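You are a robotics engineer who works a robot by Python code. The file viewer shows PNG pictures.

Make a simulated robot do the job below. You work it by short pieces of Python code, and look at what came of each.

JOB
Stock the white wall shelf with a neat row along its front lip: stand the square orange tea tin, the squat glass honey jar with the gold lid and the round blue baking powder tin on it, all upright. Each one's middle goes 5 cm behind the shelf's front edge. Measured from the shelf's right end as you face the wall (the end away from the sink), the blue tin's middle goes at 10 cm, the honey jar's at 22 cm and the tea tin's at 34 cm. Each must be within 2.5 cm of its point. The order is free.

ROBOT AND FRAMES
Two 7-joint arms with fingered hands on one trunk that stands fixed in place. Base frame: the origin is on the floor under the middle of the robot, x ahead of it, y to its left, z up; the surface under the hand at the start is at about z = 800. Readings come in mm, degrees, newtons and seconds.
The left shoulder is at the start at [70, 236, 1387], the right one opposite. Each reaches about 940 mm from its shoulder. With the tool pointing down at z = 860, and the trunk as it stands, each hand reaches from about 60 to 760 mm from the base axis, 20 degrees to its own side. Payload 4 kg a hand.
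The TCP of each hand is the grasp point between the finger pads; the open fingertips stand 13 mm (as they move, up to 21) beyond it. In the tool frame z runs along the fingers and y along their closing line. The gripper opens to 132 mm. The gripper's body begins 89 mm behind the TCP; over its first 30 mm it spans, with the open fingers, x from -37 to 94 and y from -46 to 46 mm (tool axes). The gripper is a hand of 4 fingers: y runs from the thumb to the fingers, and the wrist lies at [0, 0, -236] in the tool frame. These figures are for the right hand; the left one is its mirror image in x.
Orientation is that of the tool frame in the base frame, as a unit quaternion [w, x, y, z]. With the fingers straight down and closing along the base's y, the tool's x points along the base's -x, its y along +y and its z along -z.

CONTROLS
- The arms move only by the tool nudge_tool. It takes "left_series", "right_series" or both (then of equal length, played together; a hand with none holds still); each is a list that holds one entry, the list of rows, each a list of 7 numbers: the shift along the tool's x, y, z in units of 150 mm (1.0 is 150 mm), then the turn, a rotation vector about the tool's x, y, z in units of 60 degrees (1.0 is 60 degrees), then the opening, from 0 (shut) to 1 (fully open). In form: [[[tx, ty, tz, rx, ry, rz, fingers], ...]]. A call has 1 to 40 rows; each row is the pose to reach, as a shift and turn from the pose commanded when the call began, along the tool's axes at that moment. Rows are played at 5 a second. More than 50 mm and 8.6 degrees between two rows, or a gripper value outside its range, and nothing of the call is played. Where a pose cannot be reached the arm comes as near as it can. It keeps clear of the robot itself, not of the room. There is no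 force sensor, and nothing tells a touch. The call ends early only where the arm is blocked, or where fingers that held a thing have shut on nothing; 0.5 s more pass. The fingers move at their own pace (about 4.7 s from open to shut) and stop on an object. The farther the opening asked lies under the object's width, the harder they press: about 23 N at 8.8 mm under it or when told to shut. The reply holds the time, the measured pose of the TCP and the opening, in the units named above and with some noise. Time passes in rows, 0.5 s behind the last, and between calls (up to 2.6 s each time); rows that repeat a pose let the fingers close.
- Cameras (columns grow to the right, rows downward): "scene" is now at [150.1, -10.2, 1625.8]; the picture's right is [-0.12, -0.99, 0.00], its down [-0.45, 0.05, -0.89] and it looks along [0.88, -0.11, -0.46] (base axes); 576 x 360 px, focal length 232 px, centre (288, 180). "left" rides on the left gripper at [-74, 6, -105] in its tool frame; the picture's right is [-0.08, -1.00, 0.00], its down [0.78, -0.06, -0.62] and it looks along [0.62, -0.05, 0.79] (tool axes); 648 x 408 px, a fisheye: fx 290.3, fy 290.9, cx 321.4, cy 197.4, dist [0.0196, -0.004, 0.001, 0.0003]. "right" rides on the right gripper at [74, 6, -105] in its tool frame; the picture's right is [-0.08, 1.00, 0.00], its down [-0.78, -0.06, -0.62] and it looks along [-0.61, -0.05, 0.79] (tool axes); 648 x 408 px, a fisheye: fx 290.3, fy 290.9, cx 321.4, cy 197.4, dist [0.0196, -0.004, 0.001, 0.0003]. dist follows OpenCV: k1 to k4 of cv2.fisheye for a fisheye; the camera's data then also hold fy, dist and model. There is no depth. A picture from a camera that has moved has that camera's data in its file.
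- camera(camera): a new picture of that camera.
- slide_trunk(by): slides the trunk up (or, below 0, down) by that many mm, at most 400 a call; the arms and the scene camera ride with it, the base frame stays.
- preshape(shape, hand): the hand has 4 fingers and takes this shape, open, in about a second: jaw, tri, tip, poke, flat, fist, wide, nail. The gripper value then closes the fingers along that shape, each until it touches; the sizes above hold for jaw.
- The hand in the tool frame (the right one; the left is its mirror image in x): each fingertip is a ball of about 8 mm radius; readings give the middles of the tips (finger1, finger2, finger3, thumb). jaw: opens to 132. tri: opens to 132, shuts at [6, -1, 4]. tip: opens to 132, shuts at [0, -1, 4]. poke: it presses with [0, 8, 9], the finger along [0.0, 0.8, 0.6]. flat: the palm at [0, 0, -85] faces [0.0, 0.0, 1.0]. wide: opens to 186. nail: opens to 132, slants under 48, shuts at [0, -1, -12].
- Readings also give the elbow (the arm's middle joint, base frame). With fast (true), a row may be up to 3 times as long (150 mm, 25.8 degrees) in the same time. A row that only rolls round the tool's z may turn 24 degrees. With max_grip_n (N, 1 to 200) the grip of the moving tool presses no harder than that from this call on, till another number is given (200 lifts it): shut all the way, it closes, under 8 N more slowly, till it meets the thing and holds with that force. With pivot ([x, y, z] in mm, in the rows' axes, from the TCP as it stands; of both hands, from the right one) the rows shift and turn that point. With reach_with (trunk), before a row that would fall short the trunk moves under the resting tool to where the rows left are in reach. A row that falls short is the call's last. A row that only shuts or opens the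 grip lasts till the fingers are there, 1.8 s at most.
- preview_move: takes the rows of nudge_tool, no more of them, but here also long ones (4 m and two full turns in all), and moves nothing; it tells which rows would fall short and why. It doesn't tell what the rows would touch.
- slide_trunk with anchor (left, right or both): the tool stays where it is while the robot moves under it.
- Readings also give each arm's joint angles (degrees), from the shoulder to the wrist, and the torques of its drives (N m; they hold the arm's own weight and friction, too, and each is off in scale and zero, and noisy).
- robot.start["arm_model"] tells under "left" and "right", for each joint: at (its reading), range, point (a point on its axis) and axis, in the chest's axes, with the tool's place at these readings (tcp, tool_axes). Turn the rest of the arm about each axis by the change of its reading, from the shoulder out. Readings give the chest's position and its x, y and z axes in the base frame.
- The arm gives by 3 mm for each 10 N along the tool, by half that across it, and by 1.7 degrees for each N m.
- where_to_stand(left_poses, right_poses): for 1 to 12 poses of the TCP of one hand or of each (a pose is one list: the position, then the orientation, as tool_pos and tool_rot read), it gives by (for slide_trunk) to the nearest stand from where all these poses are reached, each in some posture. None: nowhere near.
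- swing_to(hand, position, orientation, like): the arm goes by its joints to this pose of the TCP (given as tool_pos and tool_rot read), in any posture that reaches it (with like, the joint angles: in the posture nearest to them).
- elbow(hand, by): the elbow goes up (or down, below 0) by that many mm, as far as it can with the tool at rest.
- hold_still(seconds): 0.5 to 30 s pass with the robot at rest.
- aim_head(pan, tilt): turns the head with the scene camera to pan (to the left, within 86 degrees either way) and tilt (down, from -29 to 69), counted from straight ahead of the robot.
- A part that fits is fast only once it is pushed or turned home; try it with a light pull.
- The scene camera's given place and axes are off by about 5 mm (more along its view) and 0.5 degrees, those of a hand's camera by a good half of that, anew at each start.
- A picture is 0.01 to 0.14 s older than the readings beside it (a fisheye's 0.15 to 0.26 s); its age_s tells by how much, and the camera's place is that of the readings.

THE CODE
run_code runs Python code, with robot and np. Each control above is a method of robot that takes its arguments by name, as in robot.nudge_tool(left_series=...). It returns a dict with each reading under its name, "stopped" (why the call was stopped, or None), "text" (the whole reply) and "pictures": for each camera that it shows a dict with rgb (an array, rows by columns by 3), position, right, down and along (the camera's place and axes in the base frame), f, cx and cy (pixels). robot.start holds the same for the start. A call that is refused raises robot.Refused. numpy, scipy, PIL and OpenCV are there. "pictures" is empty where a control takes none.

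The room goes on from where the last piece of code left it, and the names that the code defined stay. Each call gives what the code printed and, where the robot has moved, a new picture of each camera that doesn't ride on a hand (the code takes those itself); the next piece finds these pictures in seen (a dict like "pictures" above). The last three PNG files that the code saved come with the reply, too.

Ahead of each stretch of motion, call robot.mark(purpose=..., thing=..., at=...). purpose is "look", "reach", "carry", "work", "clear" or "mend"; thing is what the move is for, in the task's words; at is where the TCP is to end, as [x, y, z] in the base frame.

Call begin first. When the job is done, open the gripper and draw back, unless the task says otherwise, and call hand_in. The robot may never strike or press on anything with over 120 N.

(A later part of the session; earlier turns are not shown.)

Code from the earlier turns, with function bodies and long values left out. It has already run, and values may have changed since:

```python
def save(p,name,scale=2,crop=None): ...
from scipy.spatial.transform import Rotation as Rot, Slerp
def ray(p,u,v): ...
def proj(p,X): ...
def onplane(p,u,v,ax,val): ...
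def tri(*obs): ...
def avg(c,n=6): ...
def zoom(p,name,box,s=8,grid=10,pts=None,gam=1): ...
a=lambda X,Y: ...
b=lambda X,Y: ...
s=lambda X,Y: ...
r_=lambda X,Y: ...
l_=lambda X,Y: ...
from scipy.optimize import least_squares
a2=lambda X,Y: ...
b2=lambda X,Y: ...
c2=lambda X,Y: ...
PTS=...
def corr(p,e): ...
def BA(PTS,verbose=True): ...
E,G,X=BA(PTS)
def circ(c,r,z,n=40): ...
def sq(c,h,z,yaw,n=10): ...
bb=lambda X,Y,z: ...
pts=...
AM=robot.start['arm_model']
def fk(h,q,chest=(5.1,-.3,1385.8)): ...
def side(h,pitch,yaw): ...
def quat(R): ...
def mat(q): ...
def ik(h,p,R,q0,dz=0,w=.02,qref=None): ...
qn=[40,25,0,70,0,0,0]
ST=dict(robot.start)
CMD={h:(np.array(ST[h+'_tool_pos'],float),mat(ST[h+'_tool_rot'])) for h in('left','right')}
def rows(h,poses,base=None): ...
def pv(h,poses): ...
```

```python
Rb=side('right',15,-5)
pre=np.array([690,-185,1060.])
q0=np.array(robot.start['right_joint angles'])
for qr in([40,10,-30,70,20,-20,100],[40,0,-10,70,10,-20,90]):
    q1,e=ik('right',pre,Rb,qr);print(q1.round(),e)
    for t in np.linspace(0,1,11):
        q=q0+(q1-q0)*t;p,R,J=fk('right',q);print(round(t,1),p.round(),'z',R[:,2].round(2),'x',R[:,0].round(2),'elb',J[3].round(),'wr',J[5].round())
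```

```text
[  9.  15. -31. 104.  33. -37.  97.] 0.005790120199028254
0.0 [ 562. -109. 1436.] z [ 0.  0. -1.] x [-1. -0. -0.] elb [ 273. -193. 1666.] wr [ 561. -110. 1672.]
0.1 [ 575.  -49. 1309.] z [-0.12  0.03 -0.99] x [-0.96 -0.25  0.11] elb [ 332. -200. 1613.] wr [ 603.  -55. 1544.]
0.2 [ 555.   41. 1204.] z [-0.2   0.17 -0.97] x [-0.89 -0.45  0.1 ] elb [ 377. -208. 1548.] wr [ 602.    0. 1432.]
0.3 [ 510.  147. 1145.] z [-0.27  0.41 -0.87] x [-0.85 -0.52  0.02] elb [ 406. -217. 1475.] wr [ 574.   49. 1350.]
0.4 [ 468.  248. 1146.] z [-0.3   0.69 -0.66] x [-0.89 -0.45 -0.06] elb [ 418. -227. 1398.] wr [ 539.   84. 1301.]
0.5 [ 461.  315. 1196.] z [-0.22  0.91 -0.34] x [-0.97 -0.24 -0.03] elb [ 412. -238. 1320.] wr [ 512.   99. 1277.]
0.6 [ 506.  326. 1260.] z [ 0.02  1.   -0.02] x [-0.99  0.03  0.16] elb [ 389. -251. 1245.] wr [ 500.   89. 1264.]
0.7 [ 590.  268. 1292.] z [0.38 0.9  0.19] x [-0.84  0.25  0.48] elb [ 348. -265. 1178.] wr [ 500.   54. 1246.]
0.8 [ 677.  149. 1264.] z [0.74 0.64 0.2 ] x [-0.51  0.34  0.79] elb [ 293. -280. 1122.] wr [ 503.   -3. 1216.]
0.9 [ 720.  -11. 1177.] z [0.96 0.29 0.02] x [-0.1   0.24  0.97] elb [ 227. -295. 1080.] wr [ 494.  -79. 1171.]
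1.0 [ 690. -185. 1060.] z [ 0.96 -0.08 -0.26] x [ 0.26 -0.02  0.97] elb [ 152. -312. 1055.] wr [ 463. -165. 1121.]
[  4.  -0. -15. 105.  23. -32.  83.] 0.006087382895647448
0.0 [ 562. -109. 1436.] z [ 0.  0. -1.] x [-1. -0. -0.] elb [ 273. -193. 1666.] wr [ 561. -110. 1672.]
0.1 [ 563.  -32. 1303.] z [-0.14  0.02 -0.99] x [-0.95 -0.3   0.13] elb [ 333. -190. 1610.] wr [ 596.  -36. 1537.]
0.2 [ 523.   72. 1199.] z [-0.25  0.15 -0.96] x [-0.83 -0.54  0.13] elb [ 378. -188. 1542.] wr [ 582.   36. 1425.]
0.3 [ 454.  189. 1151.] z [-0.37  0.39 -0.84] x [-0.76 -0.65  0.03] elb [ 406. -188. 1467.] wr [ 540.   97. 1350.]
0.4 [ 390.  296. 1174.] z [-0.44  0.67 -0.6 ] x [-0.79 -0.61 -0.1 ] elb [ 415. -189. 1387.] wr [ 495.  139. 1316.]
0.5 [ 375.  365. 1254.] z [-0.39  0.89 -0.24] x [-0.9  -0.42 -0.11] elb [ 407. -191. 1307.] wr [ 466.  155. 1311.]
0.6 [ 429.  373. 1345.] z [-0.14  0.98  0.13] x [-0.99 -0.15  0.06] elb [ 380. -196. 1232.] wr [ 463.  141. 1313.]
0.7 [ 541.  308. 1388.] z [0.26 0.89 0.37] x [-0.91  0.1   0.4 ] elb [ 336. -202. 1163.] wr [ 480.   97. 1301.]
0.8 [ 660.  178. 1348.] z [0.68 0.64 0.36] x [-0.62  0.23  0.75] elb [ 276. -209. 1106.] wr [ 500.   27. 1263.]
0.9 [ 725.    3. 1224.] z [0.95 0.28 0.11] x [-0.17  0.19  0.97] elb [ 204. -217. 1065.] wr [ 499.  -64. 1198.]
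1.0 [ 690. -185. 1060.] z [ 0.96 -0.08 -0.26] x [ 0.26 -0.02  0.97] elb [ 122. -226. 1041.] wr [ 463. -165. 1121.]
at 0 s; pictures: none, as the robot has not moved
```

```python
def track(h,q,poses,dz=0,show=1,qpull=None,k=0):
    for i,(p,R,w) in enumerate(poses):
        ref=q if qpull is None else q+k*(np.array(qpull)-q)
        q,e=ik(h,np.array(p),R,q,dz,qref=ref)
        if show and (i%show==0 or i==len(poses)-1): print(i,np.round(p),q.round(),round(e,1),'elb',fk(h,q,(5.1,-.3,1385.8+dz))[2][3].round())
    return q
p0,Rs=CMD['right']
for sgn in(1,-1):
    print('roll',sgn)
    poses=[]
    for t in np.linspace(0,1,31)[1:]:
        R=side('right',90+(15-90)*t,-5*t)@Rot.from_euler('z',sgn*180*(1-t),degrees=True).as_matrix()
        poses.append((p0+(pre-p0)*t,R,110))
    tail=[((816,-199,868),Rb,110),((740,-199,1100),Rb,110),((740,-199,1350),Rb,110),((760,-199,1620),Rb,110),((898,-203,1620),Rb,110)]
    q=track('right',q0,poses,show=3);track('right',q,tail)
    print('with pull');q=track('right',q0,poses,show=3,qpull=[40,15,-30,70,20,-20,100],k=.06)
    print(pv('right',poses+tail))
```

```text
roll 1
0 [ 572. -110. 1421.] [ 147.    1. -139.   67.  -80.   67.   40.] 0.0 elb [ 278. -220. 1666.]
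3 [ 584. -118. 1384.] [ 147.   11. -130.   82.  -69.   49.   40.] 0.0 elb [ 275. -282. 1664.]
6 [ 597. -126. 1346.] [ 147.   17. -130.   94.  -61.   35.   32.] 0.0 elb [ 273. -313. 1659.]
9 [ 609. -133. 1309.] [ 146.   19. -133.  103.  -54.   22.   21.] 0.0 elb [ 273. -329. 1654.]
12 [ 621. -141. 1272.] [ 145.   19. -137.  110.  -48.    8.    9.] 0.0 elb [ 280. -332. 1648.]
15 [ 633. -149. 1234.] [ 143.   18. -142.  115.  -43.   -7.   -5.] 0.0 elb [ 294. -324. 1639.]
18 [ 645. -157. 1197.] [ 138.   14. -147.  118.  -39.  -22.  -19.] 0.0 elb [ 317. -307. 1622.]
21 [ 658. -164. 1160.] [ 129.   15. -147.  117.  -40.  -39.  -37.] 0.0 elb [ 350. -311. 1580.]
24 [ 670. -172. 1122.] [ 119.   16. -147.  115.  -40.  -54.  -56.] 0.0 elb [ 379. -317. 1527.]
27 [ 682. -180. 1085.] [ 108.   19. -147.  109.  -29.  -68.  -87.] 0.0 elb [ 395. -335. 1466.]
29 [ 690. -185. 1060.] [  96.   28. -147.  105.   22.  -74. -151.] 0.1 elb [ 387. -383. 1392.]
0 [ 816 -199  868] [  61.    7. -143.   33.   13.  -42. -133.] 0.0 elb [ 361. -257. 1195.]
1 [ 740 -199 1100] [  99.   31. -140.  100.    6.  -66. -143.] 0.0 elb [ 377. -400. 1411.]
2 [ 740 -199 1350] [ 124.   38. -120.  110.  -48.  -49. -114.] 0.0 elb [ 319. -427. 1538.]
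3 [ 760 -199 1620] [ 141.   29. -109.   81.  -61.  -19. -126.] 0.0 elb [ 278. -378. 1628.]
4 [ 898 -203 1620] [ 128.    9. -117.   36.  -45.   -3. -142.] 0.0 elb [ 351. -263. 1591.]
with pull
0 [ 572. -110. 1421.] [ 148.    1. -139.   67.  -80.   67.   41.] 0.0 elb [ 277. -220. 1667.]
3 [ 584. -118. 1384.] [ 146.   12. -129.   82.  -71.   48.   39.] 0.0 elb [ 277. -283. 1662.]
6 [ 597. -126. 1346.] [ 144.   18. -126.   93.  -66.   33.   30.] 0.0 elb [ 283. -321. 1649.]
9 [ 609. -133. 1309.] [ 141.   23. -124.  102.  -63.   18.   18.] 0.0 elb [ 292. -348. 1631.]
12 [ 621. -141. 1272.] [ 136.   26. -124.  109.  -61.    3.    4.] 0.0 elb [ 306. -366. 1608.]
15 [ 633. -149. 1234.] [ 131.   28. -125.  114.  -59.  -12.  -12.] 0.0 elb [ 322. -376. 1582.]
18 [ 645. -157. 1197.] [ 125.   28. -128.  116.  -56.  -28.  -28.] 0.0 elb [ 340. -379. 1554.]
21 [ 658. -164. 1160.] [ 120.   26. -133.  117.  -51.  -43.  -45.] 0.0 elb [ 359. -371. 1528.]
24 [ 670. -172. 1122.] [ 117.   19. -144.  114.  -41.  -55.  -60.] 0.0 elb [ 379. -334. 1516.]
27 [ 682. -180. 1085.] [ 108.   19. -147.  109.  -29.  -68.  -87.] 0.0 elb [ 395. -335. 1466.]
29 [ 690. -185. 1060.] [  96.   28. -147.  105.   22.  -74. -151.] 0.1 elb [ 387. -383. 1392.]
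every row is in reach
right fingertips at the last pose, as now bent (base frame): [[899.0, -279.0, 1642.0], [893.0, -278.0, 1620.0], [888.0, -278.0, 1597.0], [905.0, -130.0, 1620.0]]
roll -1
0 [ 572. -110. 1421.] [ 146.    1. -137.   65.  -84.   65.   50.] 0.0 elb [ 282. -221. 1662.]
3 [ 584. -118. 1384.] [ 143.   13. -123.   80.  -78.   44.   83.] 0.0 elb [ 292. -291. 1649.]
6 [ 597. -126. 1346.] [ 139.   21. -118.   91.  -74.   29.  111.] 0.0 elb [ 300. -333. 1629.]
9 [ 609. -133. 1309.] [ 135.   26. -116.  101.  -71.   15.  135.] 0.0 elb [ 309. -361. 1607.]
12 [ 621. -141. 1272.] [ 131.   29. -116.  108.  -68.    0.  157.] 0.0 elb [ 319. -379. 1584.]
15 [ 633. -149. 1234.] [106.  35. -91. 110. -84. -24. 172.] 2.2 elb [ 360. -413. 1467.]
18 [ 645. -157. 1197.] [ 76.  40. -65. 112. -84. -48. 172.] 27.8 elb [ 348. -439. 1330.]
21 [ 658. -164. 1160.] [ 48.  31. -38. 113. -84. -73. 172.] 5.8 elb [ 315. -398. 1197.]
24 [ 670. -172. 1122.] [ 61.  47. -76. 115. -25. -71. 165.] 0.0 elb [ 299. -470. 1266.]
27 [ 682. -180. 1085.] [  76.   44. -113.  110.   27.  -68.  162.] 0.0 elb [ 328. -458. 1307.]
29 [ 690. -185. 1060.] [  74.   38. -123.  102.   49.  -66.  163.] 0.0 elb [ 343. -432. 1291.]
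0 [ 816 -199  868] [ 45.   7. -89.  24.  32. -19. 172.] 0.1 elb [ 317. -249. 1140.]
1 [ 740 -199 1100] [ 55.  42. -86.  99.  32. -56. 152.] 0.0 elb [ 298. -448. 1228.]
2 [ 740 -199 1350] [ 44.  23. -26. 112.  -1. -77. 126.] 0.0 elb [ 315. -360. 1170.]
3 [ 760 -199 1620] [ 79.   4. -11.  88.  -8. -92. 110.] 0.0 elb [ 416. -254. 1349.]
4 [ 898 -203 1620] [ 93.   2. -15.  48.  -4. -66. 108.] 0.0 elb [ 415. -241. 1434.]
with pull
0 [ 572. -110. 1421.] [ 146.    1. -137.   65.  -83.   66.   50.] 0.0 elb [ 282. -221. 1663.]
3 [ 584. -118. 1384.] [ 141.   14. -120.   79.  -81.   42.   82.] 0.0 elb [ 298. -295. 1643.]
6 [ 597. -126. 1346.] [ 134.   22. -110.   90.  -81.   24.  108.] 0.0 elb [ 317. -342. 1609.]
9 [ 609. -133. 1309.] [ 126.   28. -103.   99.  -82.    8.  132.] 0.0 elb [ 334. -373. 1569.]
12 [ 621. -141. 1272.] [117.  32. -98. 106. -82.  -7. 153.] 0.0 elb [ 347. -395. 1526.]
15 [ 633. -149. 1234.] [106.  35. -91. 110. -84. -24. 172.] 2.2 elb [ 360. -413. 1467.]
18 [ 645. -157. 1197.] [ 76.  40. -65. 112. -84. -48. 172.] 27.8 elb [ 348. -439. 1330.]
21 [ 658. -164. 1160.] [ 48.  31. -38. 113. -84. -73. 172.] 5.8 elb [ 315. -398. 1197.]
24 [ 670. -172. 1122.] [ 56.  47. -72. 116. -20. -71. 158.] 0.0 elb [ 291. -470. 1250.]
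27 [ 682. -180. 1085.] [ 62.  45. -98. 109.  35. -66. 144.] 0.0 elb [ 303. -460. 1255.]
29 [ 690. -185. 1060.] [ 53.  41. -96. 102.  52. -57. 141.] 0.0 elb [ 293. -441. 1213.]
right hand would fall short: row 17, 18, 19, 20, 21, 22, 23, 24, 25, 26, 27, 30 (row 17: joint 5, 7 at its end (1 is at the shoulder); short by 13.0 mm and 7.0 degrees; another posture of the arm reaches the last pose; with reach_with the robot looks for a place from which the rows are in reach)
right fingertips at the last pose, as now bent (base frame): [[899.0, -279.0, 1642.0], [893.0, -278.0, 1620.0], [888.0, -278.0, 1597.0], [905.0, -130.0, 1620.0]]
at 0 s; pictures: scene
```

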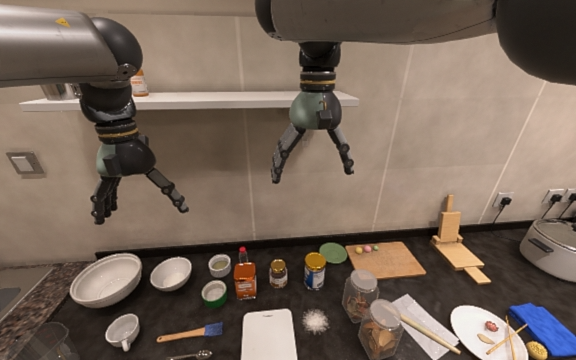

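```python
pre=np.array([712,-188,1010.])
def first(n):
    out=[]
    for t in np.linspace(0,1,n+1)[1:]:
        R=side('right',90+(15-90)*t,-5*t)@Rot.from_euler('z',180*(1-t),degrees=True).as_matrix()
        out.append((p0+(pre-p0)*t,R,132+(110-132)*t))
    return out
D=lambda p,dz:(p[0],p[1],p[2]-dz)
Rh=side('right',15,10);Rt=side('right',12,0)
for lo,hi in((-100,0),(-150,0),(-150,40),(-200,70)):
    th=[(D((740,-68,930),lo),Rh,100),(D((837,-51,838),lo),Rh,100),(D((770,-70,1300),hi),Rh,100),(D((770,-90,1600),hi),Rh,100),(D((905,-83,1600),hi),Rh,100)]
    print('honey',lo,hi,pv('right',first(10)+th).split('\n')[0])
for lo,hi in((-120,30),(-160,50),(-200,70)):
    th=[(D((710,80,930),lo),Rt,100),(D((810,80,855),lo),Rt,100),(D((760,60,1300),hi),Rt,100),(D((760,40,1615),hi),Rt,100),(D((905,37,1615),hi),Rt,100)]
    print('tea',lo,hi,pv('right',first(10)+th).split('\n')[0])
q=track('right',q0,first(30),show=3)
```

```text
honey -100 0 right hand would fall short: row 11, 12, 13, 14, 15 (row 11: joint 2, 3 at its end (1 is at the shoulder); short by 15.0 mm and 37.0 degrees; another posture of the arm reaches the last pose; with reach_with the robot looks for a place from which the rows are in reach)
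honey -150 0 right hand would fall short: row 11, 12, 13, 14, 15 (row 11: the arm would meet the robot's body; short by 37.0 mm and 91.0 degrees; another posture of the arm reaches the last pose; with reach_with the robot looks for a place from which the rows are in reach)
honey -150 40 right hand would fall short: row 11, 12, 13, 14, 15 (row 11: the arm would meet the robot's body; short by 37.0 mm and 91.0 degrees; another posture of the arm reaches the last pose; with reach_with the robot looks for a place from which the rows are in reach)
honey -200 70 right hand would fall short: row 11, 12, 13, 14, 15 (row 11: the arm would meet the robot's body; short by 42.0 mm and 84.0 degrees; another posture of the arm reaches the last pose; with reach_with the robot looks for a place from which the rows are in reach)
tea -120 30 right hand would fall short: row 15 (row 15: joint 7 at its end (1 is at the shoulder); short by 14.0 mm and 0.0 degrees; another posture of the arm reaches the last pose; with reach_with the robot looks for a place from which the rows are in reach)
tea -160 50 right hand would fall short: row 15 (row 15: joint 7 at its end (1 is at the shoulder); short by 5.0 mm and 0.0 degrees; another posture of the arm reaches the last pose; with reach_with the robot looks for a place from which the rows are in reach)
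tea -200 70 every row is in reach
0 [ 573. -110. 1419.] [ 147.    1. -138.   67.  -80.   66.   41.] 0.0 elb [ 278. -221. 1665.]
3 [ 587. -118. 1377.] [ 146.   12. -130.   83.  -69.   48.   40.] 0.0 elb [ 279. -283. 1662.]
6 [ 602. -126. 1335.] [ 146.   17. -131.   94.  -60.   34.   33.] 0.0 elb [ 279. -313. 1654.]
9 [ 616. -134. 1292.] [ 144.   19. -134.  103.  -52.   20.   21.] 0.0 elb [ 283. -327. 1647.]
12 [ 631. -142. 1250.] [ 142.   19. -138.  109.  -46.    5.    8.] 0.0 elb [ 293. -328. 1638.]
15 [ 645. -150. 1208.] [ 139.   17. -144.  113.  -41.  -10.   -6.] 0.0 elb [ 311. -318. 1624.]
18 [ 659. -158. 1165.] [ 132.   15. -147.  114.  -38.  -25.  -22.] 0.0 elb [ 339. -310. 1596.]
21 [ 674. -167. 1123.] [ 122.   16. -147.  113.  -37.  -41.  -41.] 0.0 elb [ 370. -316. 1545.]
24 [ 688. -175. 1081.] [ 112.   18. -147.  108.  -32.  -56.  -66.] 0.0 elb [ 392. -326. 1486.]
27 [ 702. -183. 1038.] [ 100.   22. -147.  101.   -9.  -68. -107.] 0.0 elb [ 398. -351. 1415.]
29 [ 712. -188. 1010.] [  89.   24. -147.   94.   24.  -70. -150.] 0.0 elb [ 393. -364. 1352.]
at 0 s; pictures: scene
```

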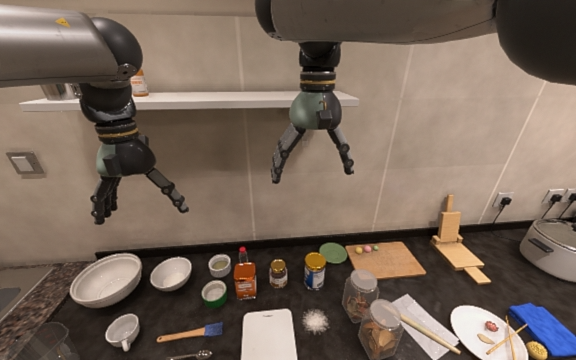

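```python
from scipy.interpolate import make_interp_spline, BSpline
def curve(ctrl,step=42,ease=True,n=None):
    """smooth clamped quadratic B-spline along a control polygon; eased arc-length samples"""
    c=np.array(ctrl,float);k=min(2,len(c)-1)
    kn=np.r_[[0]*k,np.linspace(0,1,len(c)-k+1),[1]*k];P_=BSpline(kn,c,k)(np.linspace(0,1,1001))
    L=np.r_[0,np.cumsum(np.linalg.norm(np.diff(P_[:,:3],axis=0),axis=1)+1e-9)]
    m=n or 2
    while True:
        v=np.array([min(1,(i+1)/3.,(m-i)/4.) for i in range(m)]) if ease else np.ones(m)
        if n or v.sum()*step>=L[-1]: break
        m+=1
    s_=np.cumsum(v)/v.sum()
    return np.stack([np.interp(s_*L[-1],L,P_[:,j]) for j in range(c.shape[1])],1)
def poses_of(h,C): return [(c[:3],side(h,c[3],c[4]),c[5]) for c in C]
pre=np.array([705,-185,1050.])
qpre,e=ik('right',pre,Rb,[20,5,-15,95,20,-30,85]);print(qpre.round(),e)
q=track('right',qpre,poses_of('right',curve([[*pre,15,-5,132],[745,-193,915,15,-5,112],[818,-199,866,15,-5,112]])),0,4)
print('carry');q=track('right',q,poses_of('right',curve([[818,-199,936,15,-5,0],[770,-199,1200,15,-3,0],[770,-201,1540,15,0,0],[770,-203,1640,15,0,0],[900,-203,1625,15,0,0]])),70,3)
print('back');q=track('right',q,poses_of('right',curve([[900,-203,1600,15,0,0],[770,-203,1630,15,0,0],[760,-190,1500,15,0,0],[750,-65,1140,15,10,0]])),70,3)
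print('honey');q=track('right',q,poses_of('right',curve([[750,-65,920,15,10,0],[837,-50,838,15,10,0]])),-150,3)
q=track('right',q,poses_of('right',curve([[837,-50,1058,15,10,0],[770,-70,1300,15,8,0],[770,-90,1520,15,5,0],[770,-94,1615,15,5,0],[900,-83,1595,15,5,0]])),70,3)
print('back');q=track('right',q,poses_of('right',curve([[900,-83,1575,15,5,0],[770,-94,1600,15,5,0],[760,-70,1480,15,0,0],[715,80,1200,12,0,0]])),70,3)
print('tea');q=track('right',q,poses_of('right',curve([[715,80,930,12,0,0],[805,80,857,12,0,0]])),-200,3)
q=track('right',q,poses_of('right',curve([[805,80,1127,12,0,0],[765,60,1300,12,0,0],[765,40,1530,12,0,0],[765,37,1630,12,0,0],[897,37,1610,12,0,0]])),70,3)
```

```text
[  6.   2. -17. 100.  24. -31.  87.] 0.0013123455939854749
0 [ 709. -186. 1037.] [  6.   2. -17.  98.  23. -29.  88.] 0.0 elb [ 138. -241. 1044.]
4 [ 774. -195.  907.] [ 18.  -0. -15.  61.  17.  -6.  98.] 0.0 elb [ 207. -228. 1066.]
7 [ 818. -199.  866.] [ 34.  -4. -12.  29.  15.  10. 101.] 0.0 elb [ 287. -209. 1115.]
carry
0 [ 816. -199.  950.] [ 30.  -3. -13.  38.  15.   5. 100.] 0.0 elb [ 270. -215. 1171.]
3 [ 798. -199. 1058.] [ 20.   1. -14.  72.  15. -18.  95.] 0.0 elb [ 217. -237. 1140.]
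6 [ 781. -199. 1181.] [ 20.   3. -13.  93.  15. -38.  91.] 0.0 elb [ 216. -247. 1140.]
9 [ 772. -200. 1305.] [ 27.   3. -13. 104.  16. -56.  88.] 0.0 elb [ 256. -249. 1161.]
12 [ 770. -200. 1429.] [ 41.   3. -11. 106.  16. -71.  86.] 0.0 elb [ 320. -247. 1214.]
15 [ 770. -201. 1553.] [ 58.   1.  -9. 100.  14. -83.  85.] 0.0 elb [ 380. -239. 1297.]
18 [ 838. -203. 1628.] [ 74.  -2.  -4.  77.  11. -76.  84.] 0.0 elb [ 412. -220. 1390.]
21 [ 900. -203. 1625.] [ 81.  -4.  -2.  59.   8. -65.  85.] 0.0 elb [ 417. -214. 1433.]
back
0 [ 886. -203. 1603.] [ 76.  -3.  -2.  66.   9. -67.  84.] 0.0 elb [ 414. -214. 1401.]
3 [ 779. -200. 1595.] [ 64.   0.  -8.  95.  13. -84.  86.] 0.0 elb [ 397. -234. 1334.]
6 [ 761. -176. 1477.] [ 47.   2. -13. 106.  15. -77.  87.] 0.0 elb [ 343. -241. 1240.]
9 [ 756. -138. 1357.] [ 32.   1. -16. 107.  14. -63.  89.] 0.0 elb [ 277. -234. 1176.]
12 [ 753.  -99. 1239.] [ 21.   1. -19. 101.  12. -47.  91.] 0.0 elb [ 221. -230. 1142.]
15 [ 750.  -68. 1150.] [ 16.  -0. -22.  92.  11. -34.  93.] 0.0 elb [ 196. -225. 1131.]
16 [ 750.  -65. 1140.] [ 16.  -0. -22.  91.  11. -32.  93.] 0.0 elb [ 194. -224. 1130.]
honey
0 [758. -64. 912.] [ 17.  -1. -22.  88.  10. -30.  93.] 0.0 elb [ 200. -222.  913.]
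3 [818. -53. 856.] [ 27.  -4. -21.  65.   9. -17.  96.] 0.0 elb [ 252. -203.  941.]
5 [837. -50. 838.] [ 31.  -5. -20.  55.   8. -12.  97.] 0.0 elb [ 273. -195.  956.]
0 [ 833.  -51. 1071.] [ 30.  -5. -20.  59.   8. -14.  96.] 0.0 elb [ 268. -197. 1171.]
3 [ 807.  -60. 1175.] [ 26.  -3. -20.  82.  10. -33.  93.] 0.0 elb [ 249. -208. 1158.]
6 [ 782.  -70. 1293.] [ 30.  -2. -21.  97.  15. -52.  90.] 0.0 elb [ 268. -210. 1171.]
9 [ 770.  -80. 1413.] [ 42.  -2. -23. 102.  20. -68.  87.] 0.0 elb [ 322. -215. 1216.]
12 [ 770.  -90. 1533.] [ 58.  -2. -21.  98.  21. -80.  87.] 0.0 elb [ 378. -212. 1295.]
15 [ 840.  -88. 1601.] [ 72.  -9. -12.  76.  15. -73.  86.] 0.0 elb [ 405. -177. 1379.]
18 [ 900.  -83. 1595.] [ 79. -11.  -8.  57.  11. -61.  87.] 0.0 elb [ 410. -167. 1420.]
back
0 [ 887.  -84. 1577.] [ 74. -10.  -9.  64.  12. -63.  87.] 0.0 elb [ 406. -170. 1393.]
3 [ 783.  -88. 1571.] [ 64.  -3. -21.  92.  20. -81.  89.] 0.0 elb [ 394. -207. 1332.]
6 [ 756.  -54. 1464.] [ 57.   8. -43. 100.  33. -79. 100.] 0.0 elb [ 373. -263. 1286.]
9 [ 740.   -2. 1357.] [ 56.  11. -65.  97.  49. -72. 107.] 0.0 elb [ 366. -276. 1275.]
12 [ 723.   52. 1252.] [ 53.   5. -79.  86.  60. -63. 110.] 0.0 elb [ 351. -239. 1250.]
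15 [ 715.   80. 1200.] [ 49.   1. -83.  78.  62. -58. 114.] 0.0 elb [ 337. -211. 1233.]
tea
0 [724.  80. 923.] [ 49.   1. -81.  76.  59. -56. 117.] 0.0 elb [ 335. -209.  961.]
3 [786.  80. 873.] [ 48.  -5. -75.  56.  43. -43. 130.] 0.0 elb [ 331. -177.  963.]
5 [805.  80. 857.] [ 49.  -8. -74.  47.  40. -39. 134.] 0.0 elb [ 332. -159.  970.]
0 [ 802.   78. 1141.] [ 49.  -6. -74.  51.  40. -41. 133.] 0.0 elb [ 334. -168. 1239.]
3 [ 780.   66. 1250.] [ 54.   1. -72.  73.  44. -56. 122.] 0.0 elb [ 356. -213. 1258.]
6 [ 766.   54. 1374.] [ 62.   3. -67.  85.  44. -70. 114.] 0.0 elb [ 383. -228. 1302.]
9 [ 765.   43. 1500.] [ 70.   0. -56.  86.  38. -79. 108.] 0.0 elb [ 402. -211. 1353.]
12 [ 793.   37. 1611.] [ 79.  -9. -41.  73.  28. -78. 104.] 0.0 elb [ 409. -165. 1415.]
15 [ 887.   37. 1611.] [ 88. -16. -30.  43.  17. -58. 108.] 0.0 elb [ 400. -126. 1470.]
16 [ 897.   37. 1610.] [ 90. -17. -29.  37.  15. -55. 109.] 0.0 elb [ 398. -121. 1482.]
at 0 s; pictures: none, as the robot has not moved
```

```python
def show(r,h='right'):
    global LAST;LAST=r
    print('t',r['clock'],'stopped',r['stopped'],{k[len(h)+1:]:r[k] for k in r if k.startswith(h+'_') and 'shape' not in k},r.get('trunk travel left (down, up)'))
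robot.mark(purpose='reach',thing='round blue baking powder tin',at=[818,-199,866])
try:
    r=robot.swing_to(hand='right',position=pre.tolist(),orientation=quat(Rb),like=qpre.round(1).tolist())
    print(r['text']);LAST=r
    CMD['right']=(pre.copy(),Rb.copy())
    R1=avg('right');R1['cam']='right';S1=avg('scene');S1['cam']='scene'
    zoom(corr(R1,E['right']),'a.png',(0,0,648,408),2,50,pts=pts)
    save(S1,'b.png',2.5)
except robot.Refused as ex: print('refused',ex)
```

```text
clock: 6.7
left_tool_pos: [582.7, 235.6, 1352.6]
left_tool_rot: [-0.001, 0.0, 1.0, -0.001]
left_gripper_width: 132.0
left_shape: jaw
left_fingertips: [[-22.8, 73.8, 5.2], [-0.3, 73.6, 4.6], [23.3, 73.7, 5.3], [0.3, -75.7, 4.7]]
left_joint angles: [141.6, 19.1, -135.5, 75.2, -83.8, 51.5, -141.3]
left_joint torques: [26.23, -0.97, 3.77, -4.12, 0.12, -0.09, 0.25]
left_elbow: [298.5, 327.5, 1634.9]
right_tool_pos: [704.7, -184.8, 1049.8]
right_tool_rot: [0.029, 0.792, -0.036, 0.608]
right_gripper_width: 131.7
right_shape: jaw
right_fingertips: [[23.1, 74.4, 4.9], [1.1, 74.4, 5.2], [-22.5, 74.6, 5.5], [0.3, -75.2, 4.3]]
right_joint angles: [5.8, 2.4, -17.4, 101.2, 24.1, -31.1, 87.0]
right_joint torques: [12.33, -2.24, 0.75, 8.82, -0.01, 0.85, 0.09]
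right_elbow: [137.1, -240.5, 1042.7]
trunk travel left (down, up): [-866.0, 74.0]
chest position: [4.5, 0.4, 1386.1]
chest axes: [[1.0, 0.0, -0.0032], [0.0, 1.0, -0.0003], [0.0032, 0.0003, 1.0]]
head pan, tilt: [-6.8, 27.0]
at 7 s; pictures: scene, a.png, b.png
```

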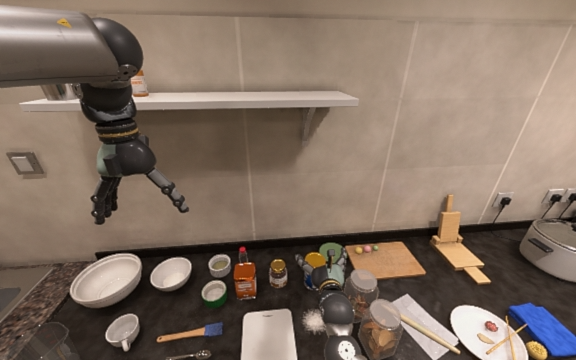

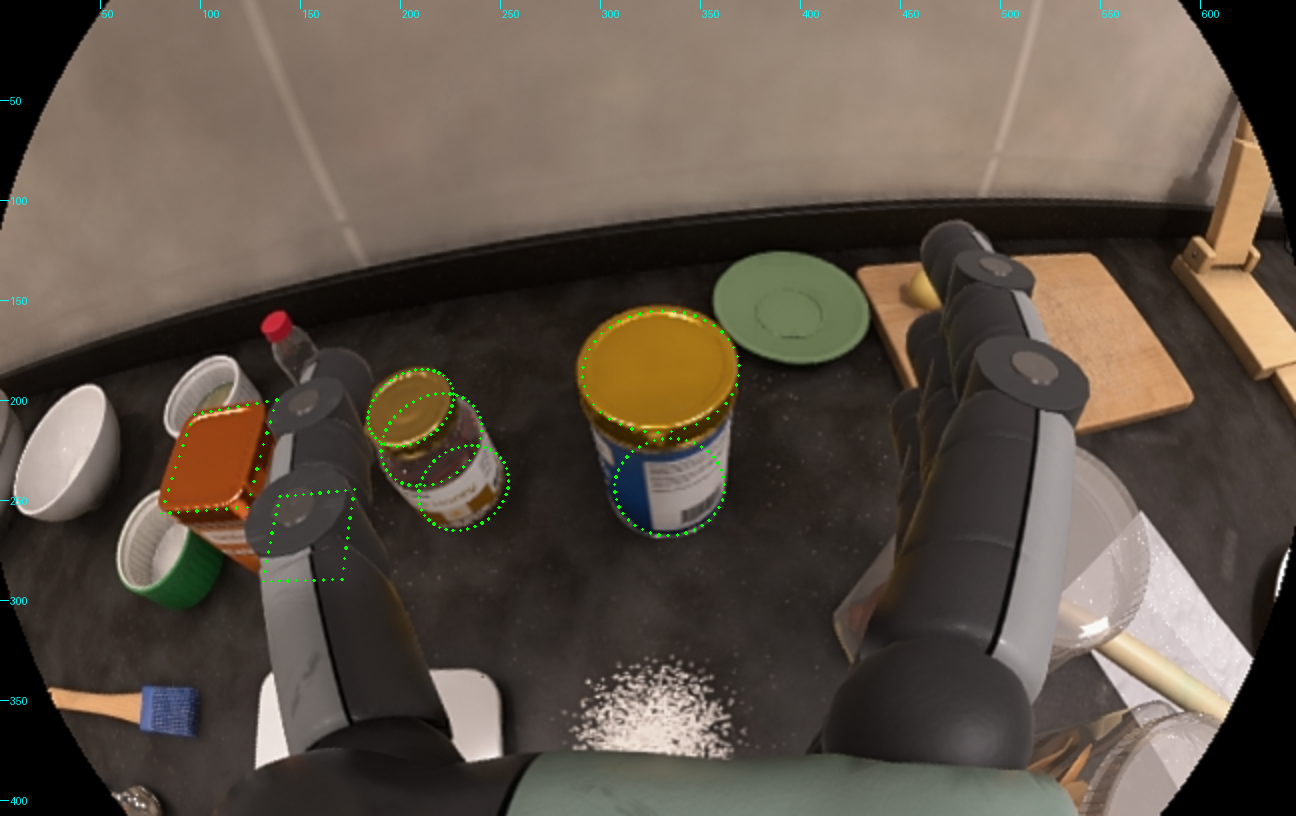

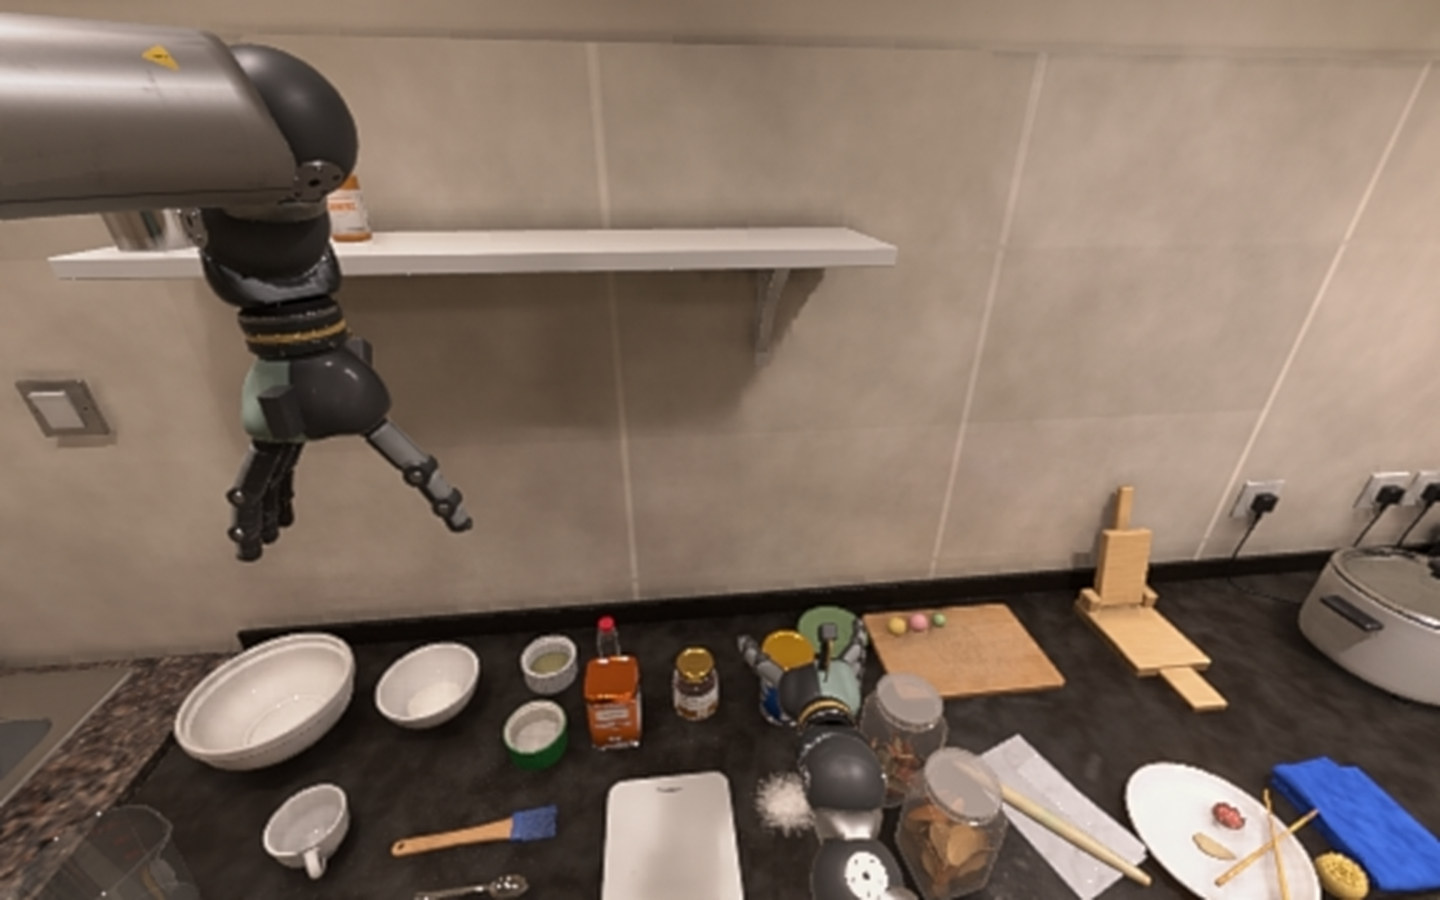

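```python
r1=lambda X,Y:(R1,X/2,Y/2)
for n,o in dict(blue=r1(658,368),honey=r1(411,407),redcap=r1(275,321),bc1=r1(1196,406),bc2=r1(855,267),paper=r1(1141,510),grout=r1(361,265),grout2=r1(986,198),gram=None,saucer=r1(791,305)).items():
    if o: PTS[n][0].append(o)
E,G,X=BA(PTS)
def check(h,poses):
    pp,RR=CMD[h];mx=0;ma=0
    for p,R,w in poses:
        mx=max(mx,np.linalg.norm(np.array(p)-pp));ma=max(ma,np.degrees(Rot.from_matrix(RR.T@R).magnitude()));pp,RR=np.array(p),R
    return len(poses),round(mx,1),round(ma,1)
def go(h,poses,**kw):
    r=robot.nudge_tool(**{h+'_series':rows(h,poses)},**kw)
    CMD[h]=(np.array(poses[-1][0],float),poses[-1][1]);show(r,h)
    print('err',(np.array(r[h+'_tool_pos'])-CMD[h][0]).round(1),np.degrees(Rot.from_matrix(mat(r[h+'_tool_rot'])@CMD[h][1].T).as_rotvec()).round(2))
    return r
gb=np.array([X['blue'][0]+5,X['blue'][1]-.5,866])
C=curve([[*pre,15,-5,132],[735,-191,915,15,-5,108],[*gb,15,-5,108]],step=36)
print(C.round());app=poses_of('right',C);print(check('right',app),pv('right',app))
```

```text
blue [ 809.4 -198.2  927.5] [[-0.1, -0.0], [0.0, -0.1], [0.0, -0.0]]
honey [830.8 -51.2 896.9] [[-0.1, -0.0], [-0.3, 0.5], [-0.1, 0.2]]
tea [798.2  78.1 916.7] [[-0.1, -0.1], [-0.1, -0.0]]
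redcap [947.5  96.8 887.2] [[0.2, 0.1], [-0.1, 0.5], [-0.1, 0.2]]
gram [778.  198.6 847.9] [[-0.0, -0.0], [-0.0, -0.0]]
wram [914.9 197.1 851.7] [[0.1, 0.1], [0.1, 0.0]]
saucer [ 945.5 -319.7  821.6] [[-0.2, -0.2], [0.2, 0.0], [0.2, 0.1]]
salt [ 647.7 -169.9  801.7] [[-0.0, -0.1], [0.2, 0.1], [0.1, 0.2]]
logo [672.8  -0.9 822. ] [[-0.0, -0.1], [-0.0, -0.0], [-0.0, 0.0]]
hole [641.3 353.6 808.6] [[0.6, 0.5], [0.8, 0.2], [0.1, -0.1]]
pink [ 942.1 -487.5  831.9] [[-0.0, 0.0], [-0.0, 0.0]]
yel [ 937.1 -441.8  831.4] [[-0.1, 0.0], [-0.0, 0.0]]
grn [ 948.4 -532.9  826.4] [[0.0, -0.0], [0.0, -0.0]]
bc1 [ 783.9 -684.6  818.9] [[-0.1, 0.9], [-0.1, -1.4], [0.0, -1.2]]
bc2 [ 986.5 -392.4  819.2] [[-0.1, 0.1], [-0.1, 0.3], [-0.0, 0.2]]
paper [ 713.8 -560.3  803.1] [[0.0, 0.1], [-0.4, -0.3], [-0.3, -0.1]]
button [497.4 -56.5 818.9] [[-0.0, 0.0], [-0.0, 0.0]]
lid1 [ 672.  -335.3  966. ] [[0.2, -0.5], [-0.1, 0.1], [-0.5, 0.1]]
lid2 [ 548.5 -349.2  968.5] [[0.1, -0.1], [0.1, -0.3], [0.3, -0.2]]
grout [1034.8   48.5  859.1] [[-0.1, -0.5], [0.1, 0.3], [0.2, 0.5]]
grout2 [1034.6 -552.5  857.1] [[-0.2, 0.3], [0.1, -0.5], [0.2, -0.5]]
shBR [1034.2 -302.5 1531.9] [[-0.3, 0.2]]
shFR [ 841.3 -302.1 1531.8] [[0.0, -0.3]]
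shFL [ 842.9  598.8 1531.9] [[-0.0, -0.0]]
shB2 [1035.9  357.6 1531.9] [[0.0, 0.4]]
shFRb [ 841.3 -302.  1512. ] [[0.2, -0.3]]
shFLb [ 842.8  598.9 1512. ] [[-0.0, -0.3]]
shR1 [ 842.1  134.5 1512.1] [[-0.1, -0.2]]
shR2 [ 842.3  256.5 1512.1] [[-0.0, -0.1]]
shR3 [ 842.1  165.8 1531.8] [[0.0, 0.1]]
{'scene': [0.08, -0.26, -0.22, 2.47, -5.37, 2.64], 'right': [0.26, -0.14, -0.03, 2.12, -1.21, -1.95], 'left': [-0.03, -0.03, 0.02, 0.96, -0.97, 3.45]}
{'zc': (801.5, 3.5), 'zb': (819.1, 4.0), 'xw': (1035.1, 3.9), 'zu': (858.1, 3.6), 'yr': (-302.1, 2.9), 'zs': (1531.9, 2.3), 'xf': (841.8, 6.5), 'zl': (1512.0, 2.3), 'yaw': (-0.1, 0.5)}
[[ 708. -185. 1039.   15.   -5.  130.]
 [ 713. -187. 1017.   15.   -5.  126.]
 [ 724. -188.  985.   15.   -5.  121.]
 [ 738. -190.  954.   15.   -5.  116.]
 [ 755. -192.  925.   15.   -5.  113.]
 [ 776. -195.  898.   15.   -5.  110.]
 [ 794. -197.  881.   15.   -5.  108.]
 [ 807. -198.  871.   15.   -5.  108.]
 [ 814. -199.  866.   15.   -5.  108.]]
(9, np.float64(33.9), np.float64(0.0)) every row is in reach
right fingertips at the last pose, as now bent (base frame): [[819.0, -273.0, 887.0], [813.0, -273.0, 865.0], [807.0, -272.0, 842.0], [825.0, -124.0, 865.0]]
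at 7 s; pictures: scene
```

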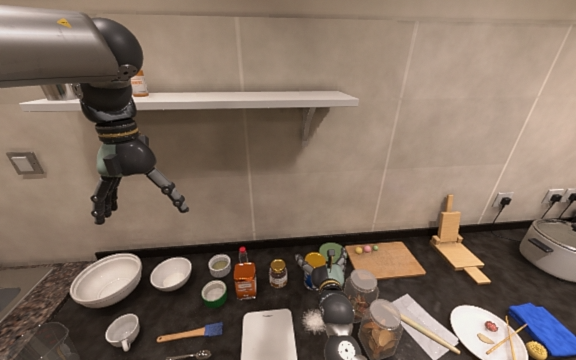

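```python
r=go('right',app)
R2=avg('right');R2['cam']='right'
def model(X,zc):
    return np.r_[circ(X['blue'],41,X['blue'][2]),circ(X['blue'],39,zc),circ(X['honey'],28,X['honey'][2]),circ(X['honey'],35,zc+2),sq(X['tea'],39,X['tea'][2]-1,0),sq(X['tea'],38,zc,0)]
zoom(corr(R2,E['right']),'a.png',(0,0,648,408),2,50,pts=model(X,G['zc']))
```

```text
t 9.0 stopped None {'tool_pos': [815.3, -198.9, 867.1], 'tool_rot': [0.029, 0.792, -0.035, 0.609], 'gripper_width': 107.5, 'fingertips': [[22.9, 61.9, 5.9], [-0.7, 61.9, 6.4], [-23.2, 62.3, 6.1], [0.0, -63.5, 3.5]], 'joint angles': [30.6, -3.0, -12.1, 35.1, 15.8, 7.8, 100.1], 'joint torques': [18.84, -2.73, 0.05, 8.08, 0.41, 0.82, 0.15], 'elbow': [273.0, -211.2, 1103.7]} [-866.0, 74.0]
err [ 0.9 -0.2  1.1] [-0.2  -0.11 -0.21]
at 9 s; pictures: scene, a.png
```

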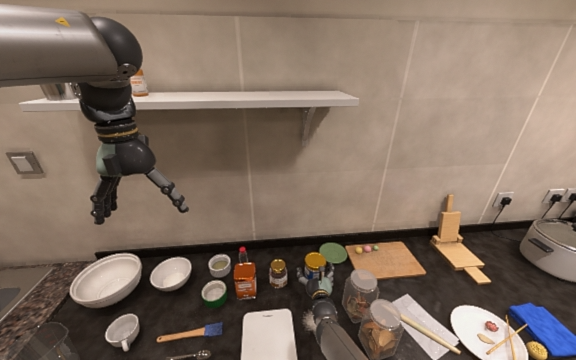

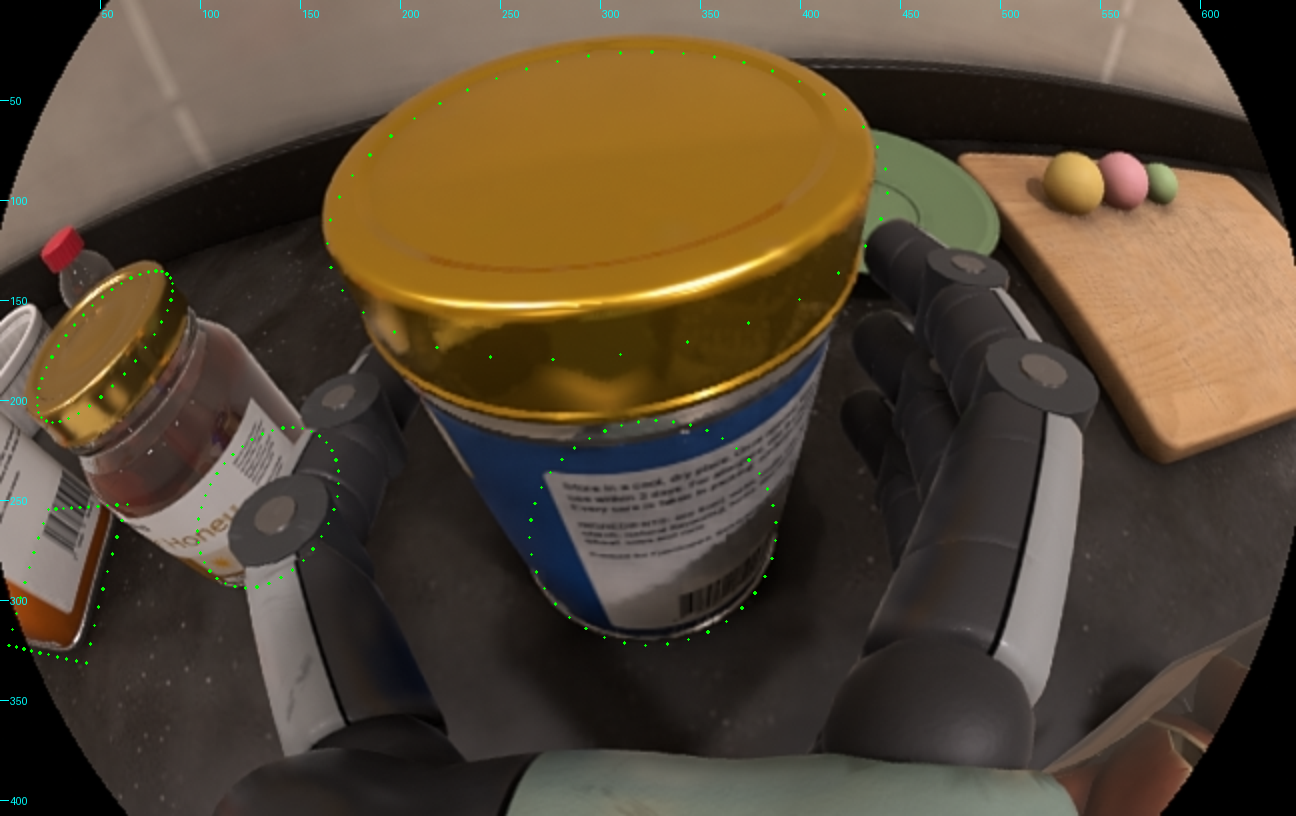

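```python
r=go('right',[(*CMD['right'],60)])
Gb=r
R3=avg('right');R3['cam']='right'
zoom(corr(R3,E['right']),'a.png',(0,0,648,408),2,50,pts=model(X,G['zc']))
```

```text
t 11.0 stopped None {'tool_pos': [815.5, -199.4, 867.0], 'tool_rot': [0.029, 0.793, -0.035, 0.608], 'gripper_width': 68.5, 'fingertips': [[22.7, 37.9, 4.1], [0.0, 40.0, 5.7], [-22.3, 41.0, 5.2], [0.3, -45.8, 3.8]], 'joint angles': [30.6, -3.0, -12.1, 35.1, 15.8, 7.6, 100.1], 'joint torques': [18.36, -2.85, -0.49, 7.96, 0.06, 0.98, 0.17], 'elbow': [273.0, -211.2, 1103.7]} [-866.0, 74.0]
err [ 1.1 -0.7  1. ] [-0.19  0.05 -0.21]
at 11 s; pictures: scene, a.png
```

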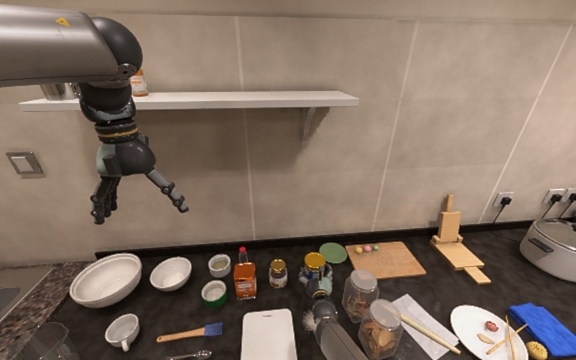

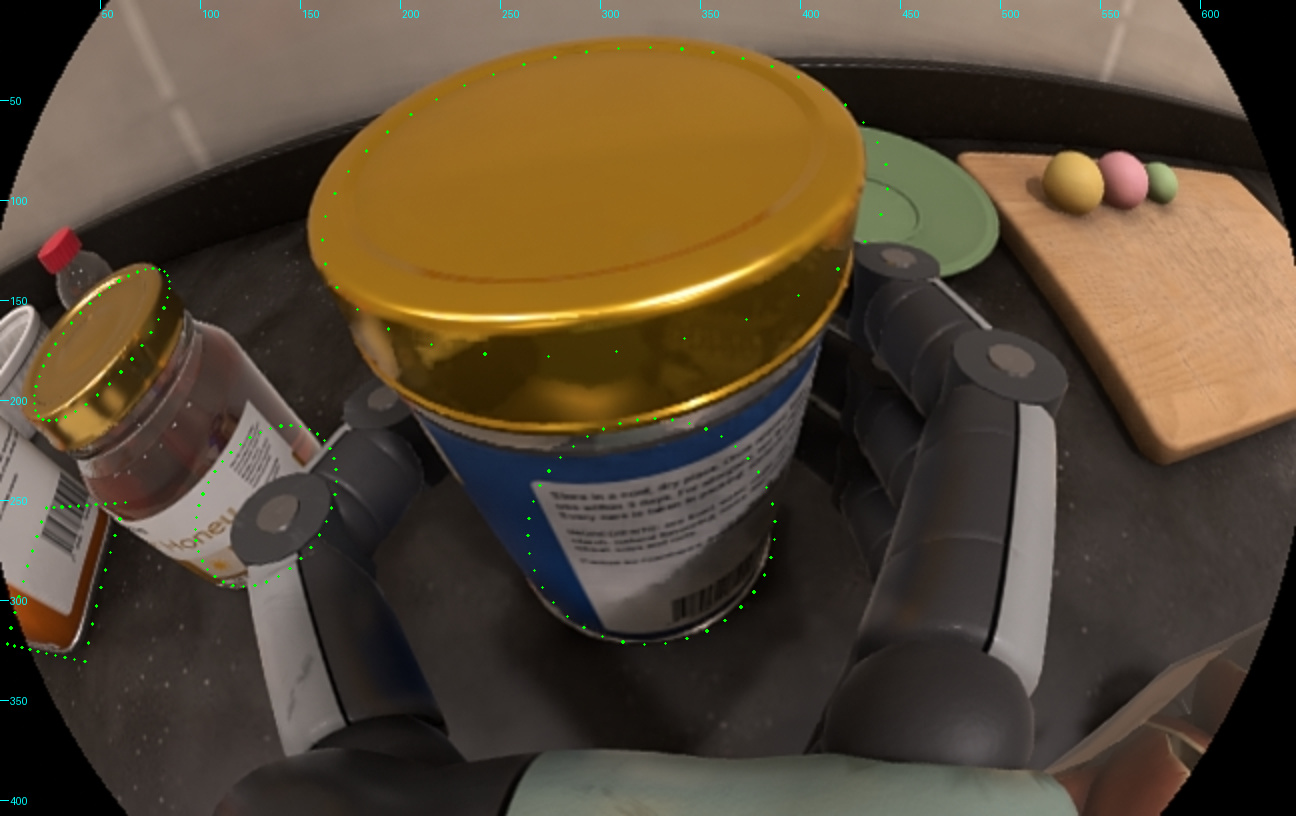

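```python
r2=lambda X,Y:(R2,X/2,Y/2)
for n,o in dict(yel=r2(1074,183),pink=r2(1121,180.5),grn=r2(1158,183),grout=r2(209,165),grout2=r2(1107,82)).items(): PTS[n][0].append(o)
PTS.pop('bc1')
E,G,X=BA(PTS,False)
robot.mark(purpose='carry',thing='round blue baking powder tin',at=[899,-203,1597])
r=robot.slide_trunk(by=70);show(r);print(r['chest position'])
CMD['right']=(CMD['right'][0]+[0,0,70],CMD['right'][1])
R4=avg('right');R4['cam']='right';S4=avg('scene');S4['cam']='scene'
zoom(R4,'a.png',(0,0,648,408),2,50)
zoom(S4,'b.png',(240,80,400,170),9)
```

```text
{'scene': [0.07, -0.27, -0.22, 2.01, -5.82, 0.5], 'right': [0.39, -0.17, 0.01, 2.85, 1.09, -1.84], 'left': [-0.02, -0.08, -0.04, 0.18, -1.17, 2.49]}
{'zc': (799.6, 3.5), 'zb': (819.3, 6.1), 'xw': (1042.4, 3.1), 'zu': (852.2, 2.7), 'yr': (-303.7, 2.7), 'zs': (1532.3, 2.2), 'xf': (846.3, 6.2), 'zl': (1512.3, 2.3), 'yaw': (-0.2, 0.4)}
t 12.4 stopped None {'tool_pos': [814.5, -196.8, 936.5], 'tool_rot': [0.029, 0.793, -0.035, 0.608], 'gripper_width': 68.5, 'fingertips': [[22.7, 37.9, 4.1], [0.0, 40.0, 5.7], [-22.3, 41.0, 5.2], [0.3, -45.8, 3.8]], 'joint angles': [30.5, -2.5, -14.3, 35.3, 16.9, 7.2, 102.1], 'joint torques': [20.6, -2.0, -0.09, 9.69, 0.79, 1.55, 0.12], 'elbow': [270.9, -212.2, 1171.6]} [-936.0, 4.0]
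[6.7, 0.4, 1457.2]
at 12 s; pictures: scene, a.png, b.png
```

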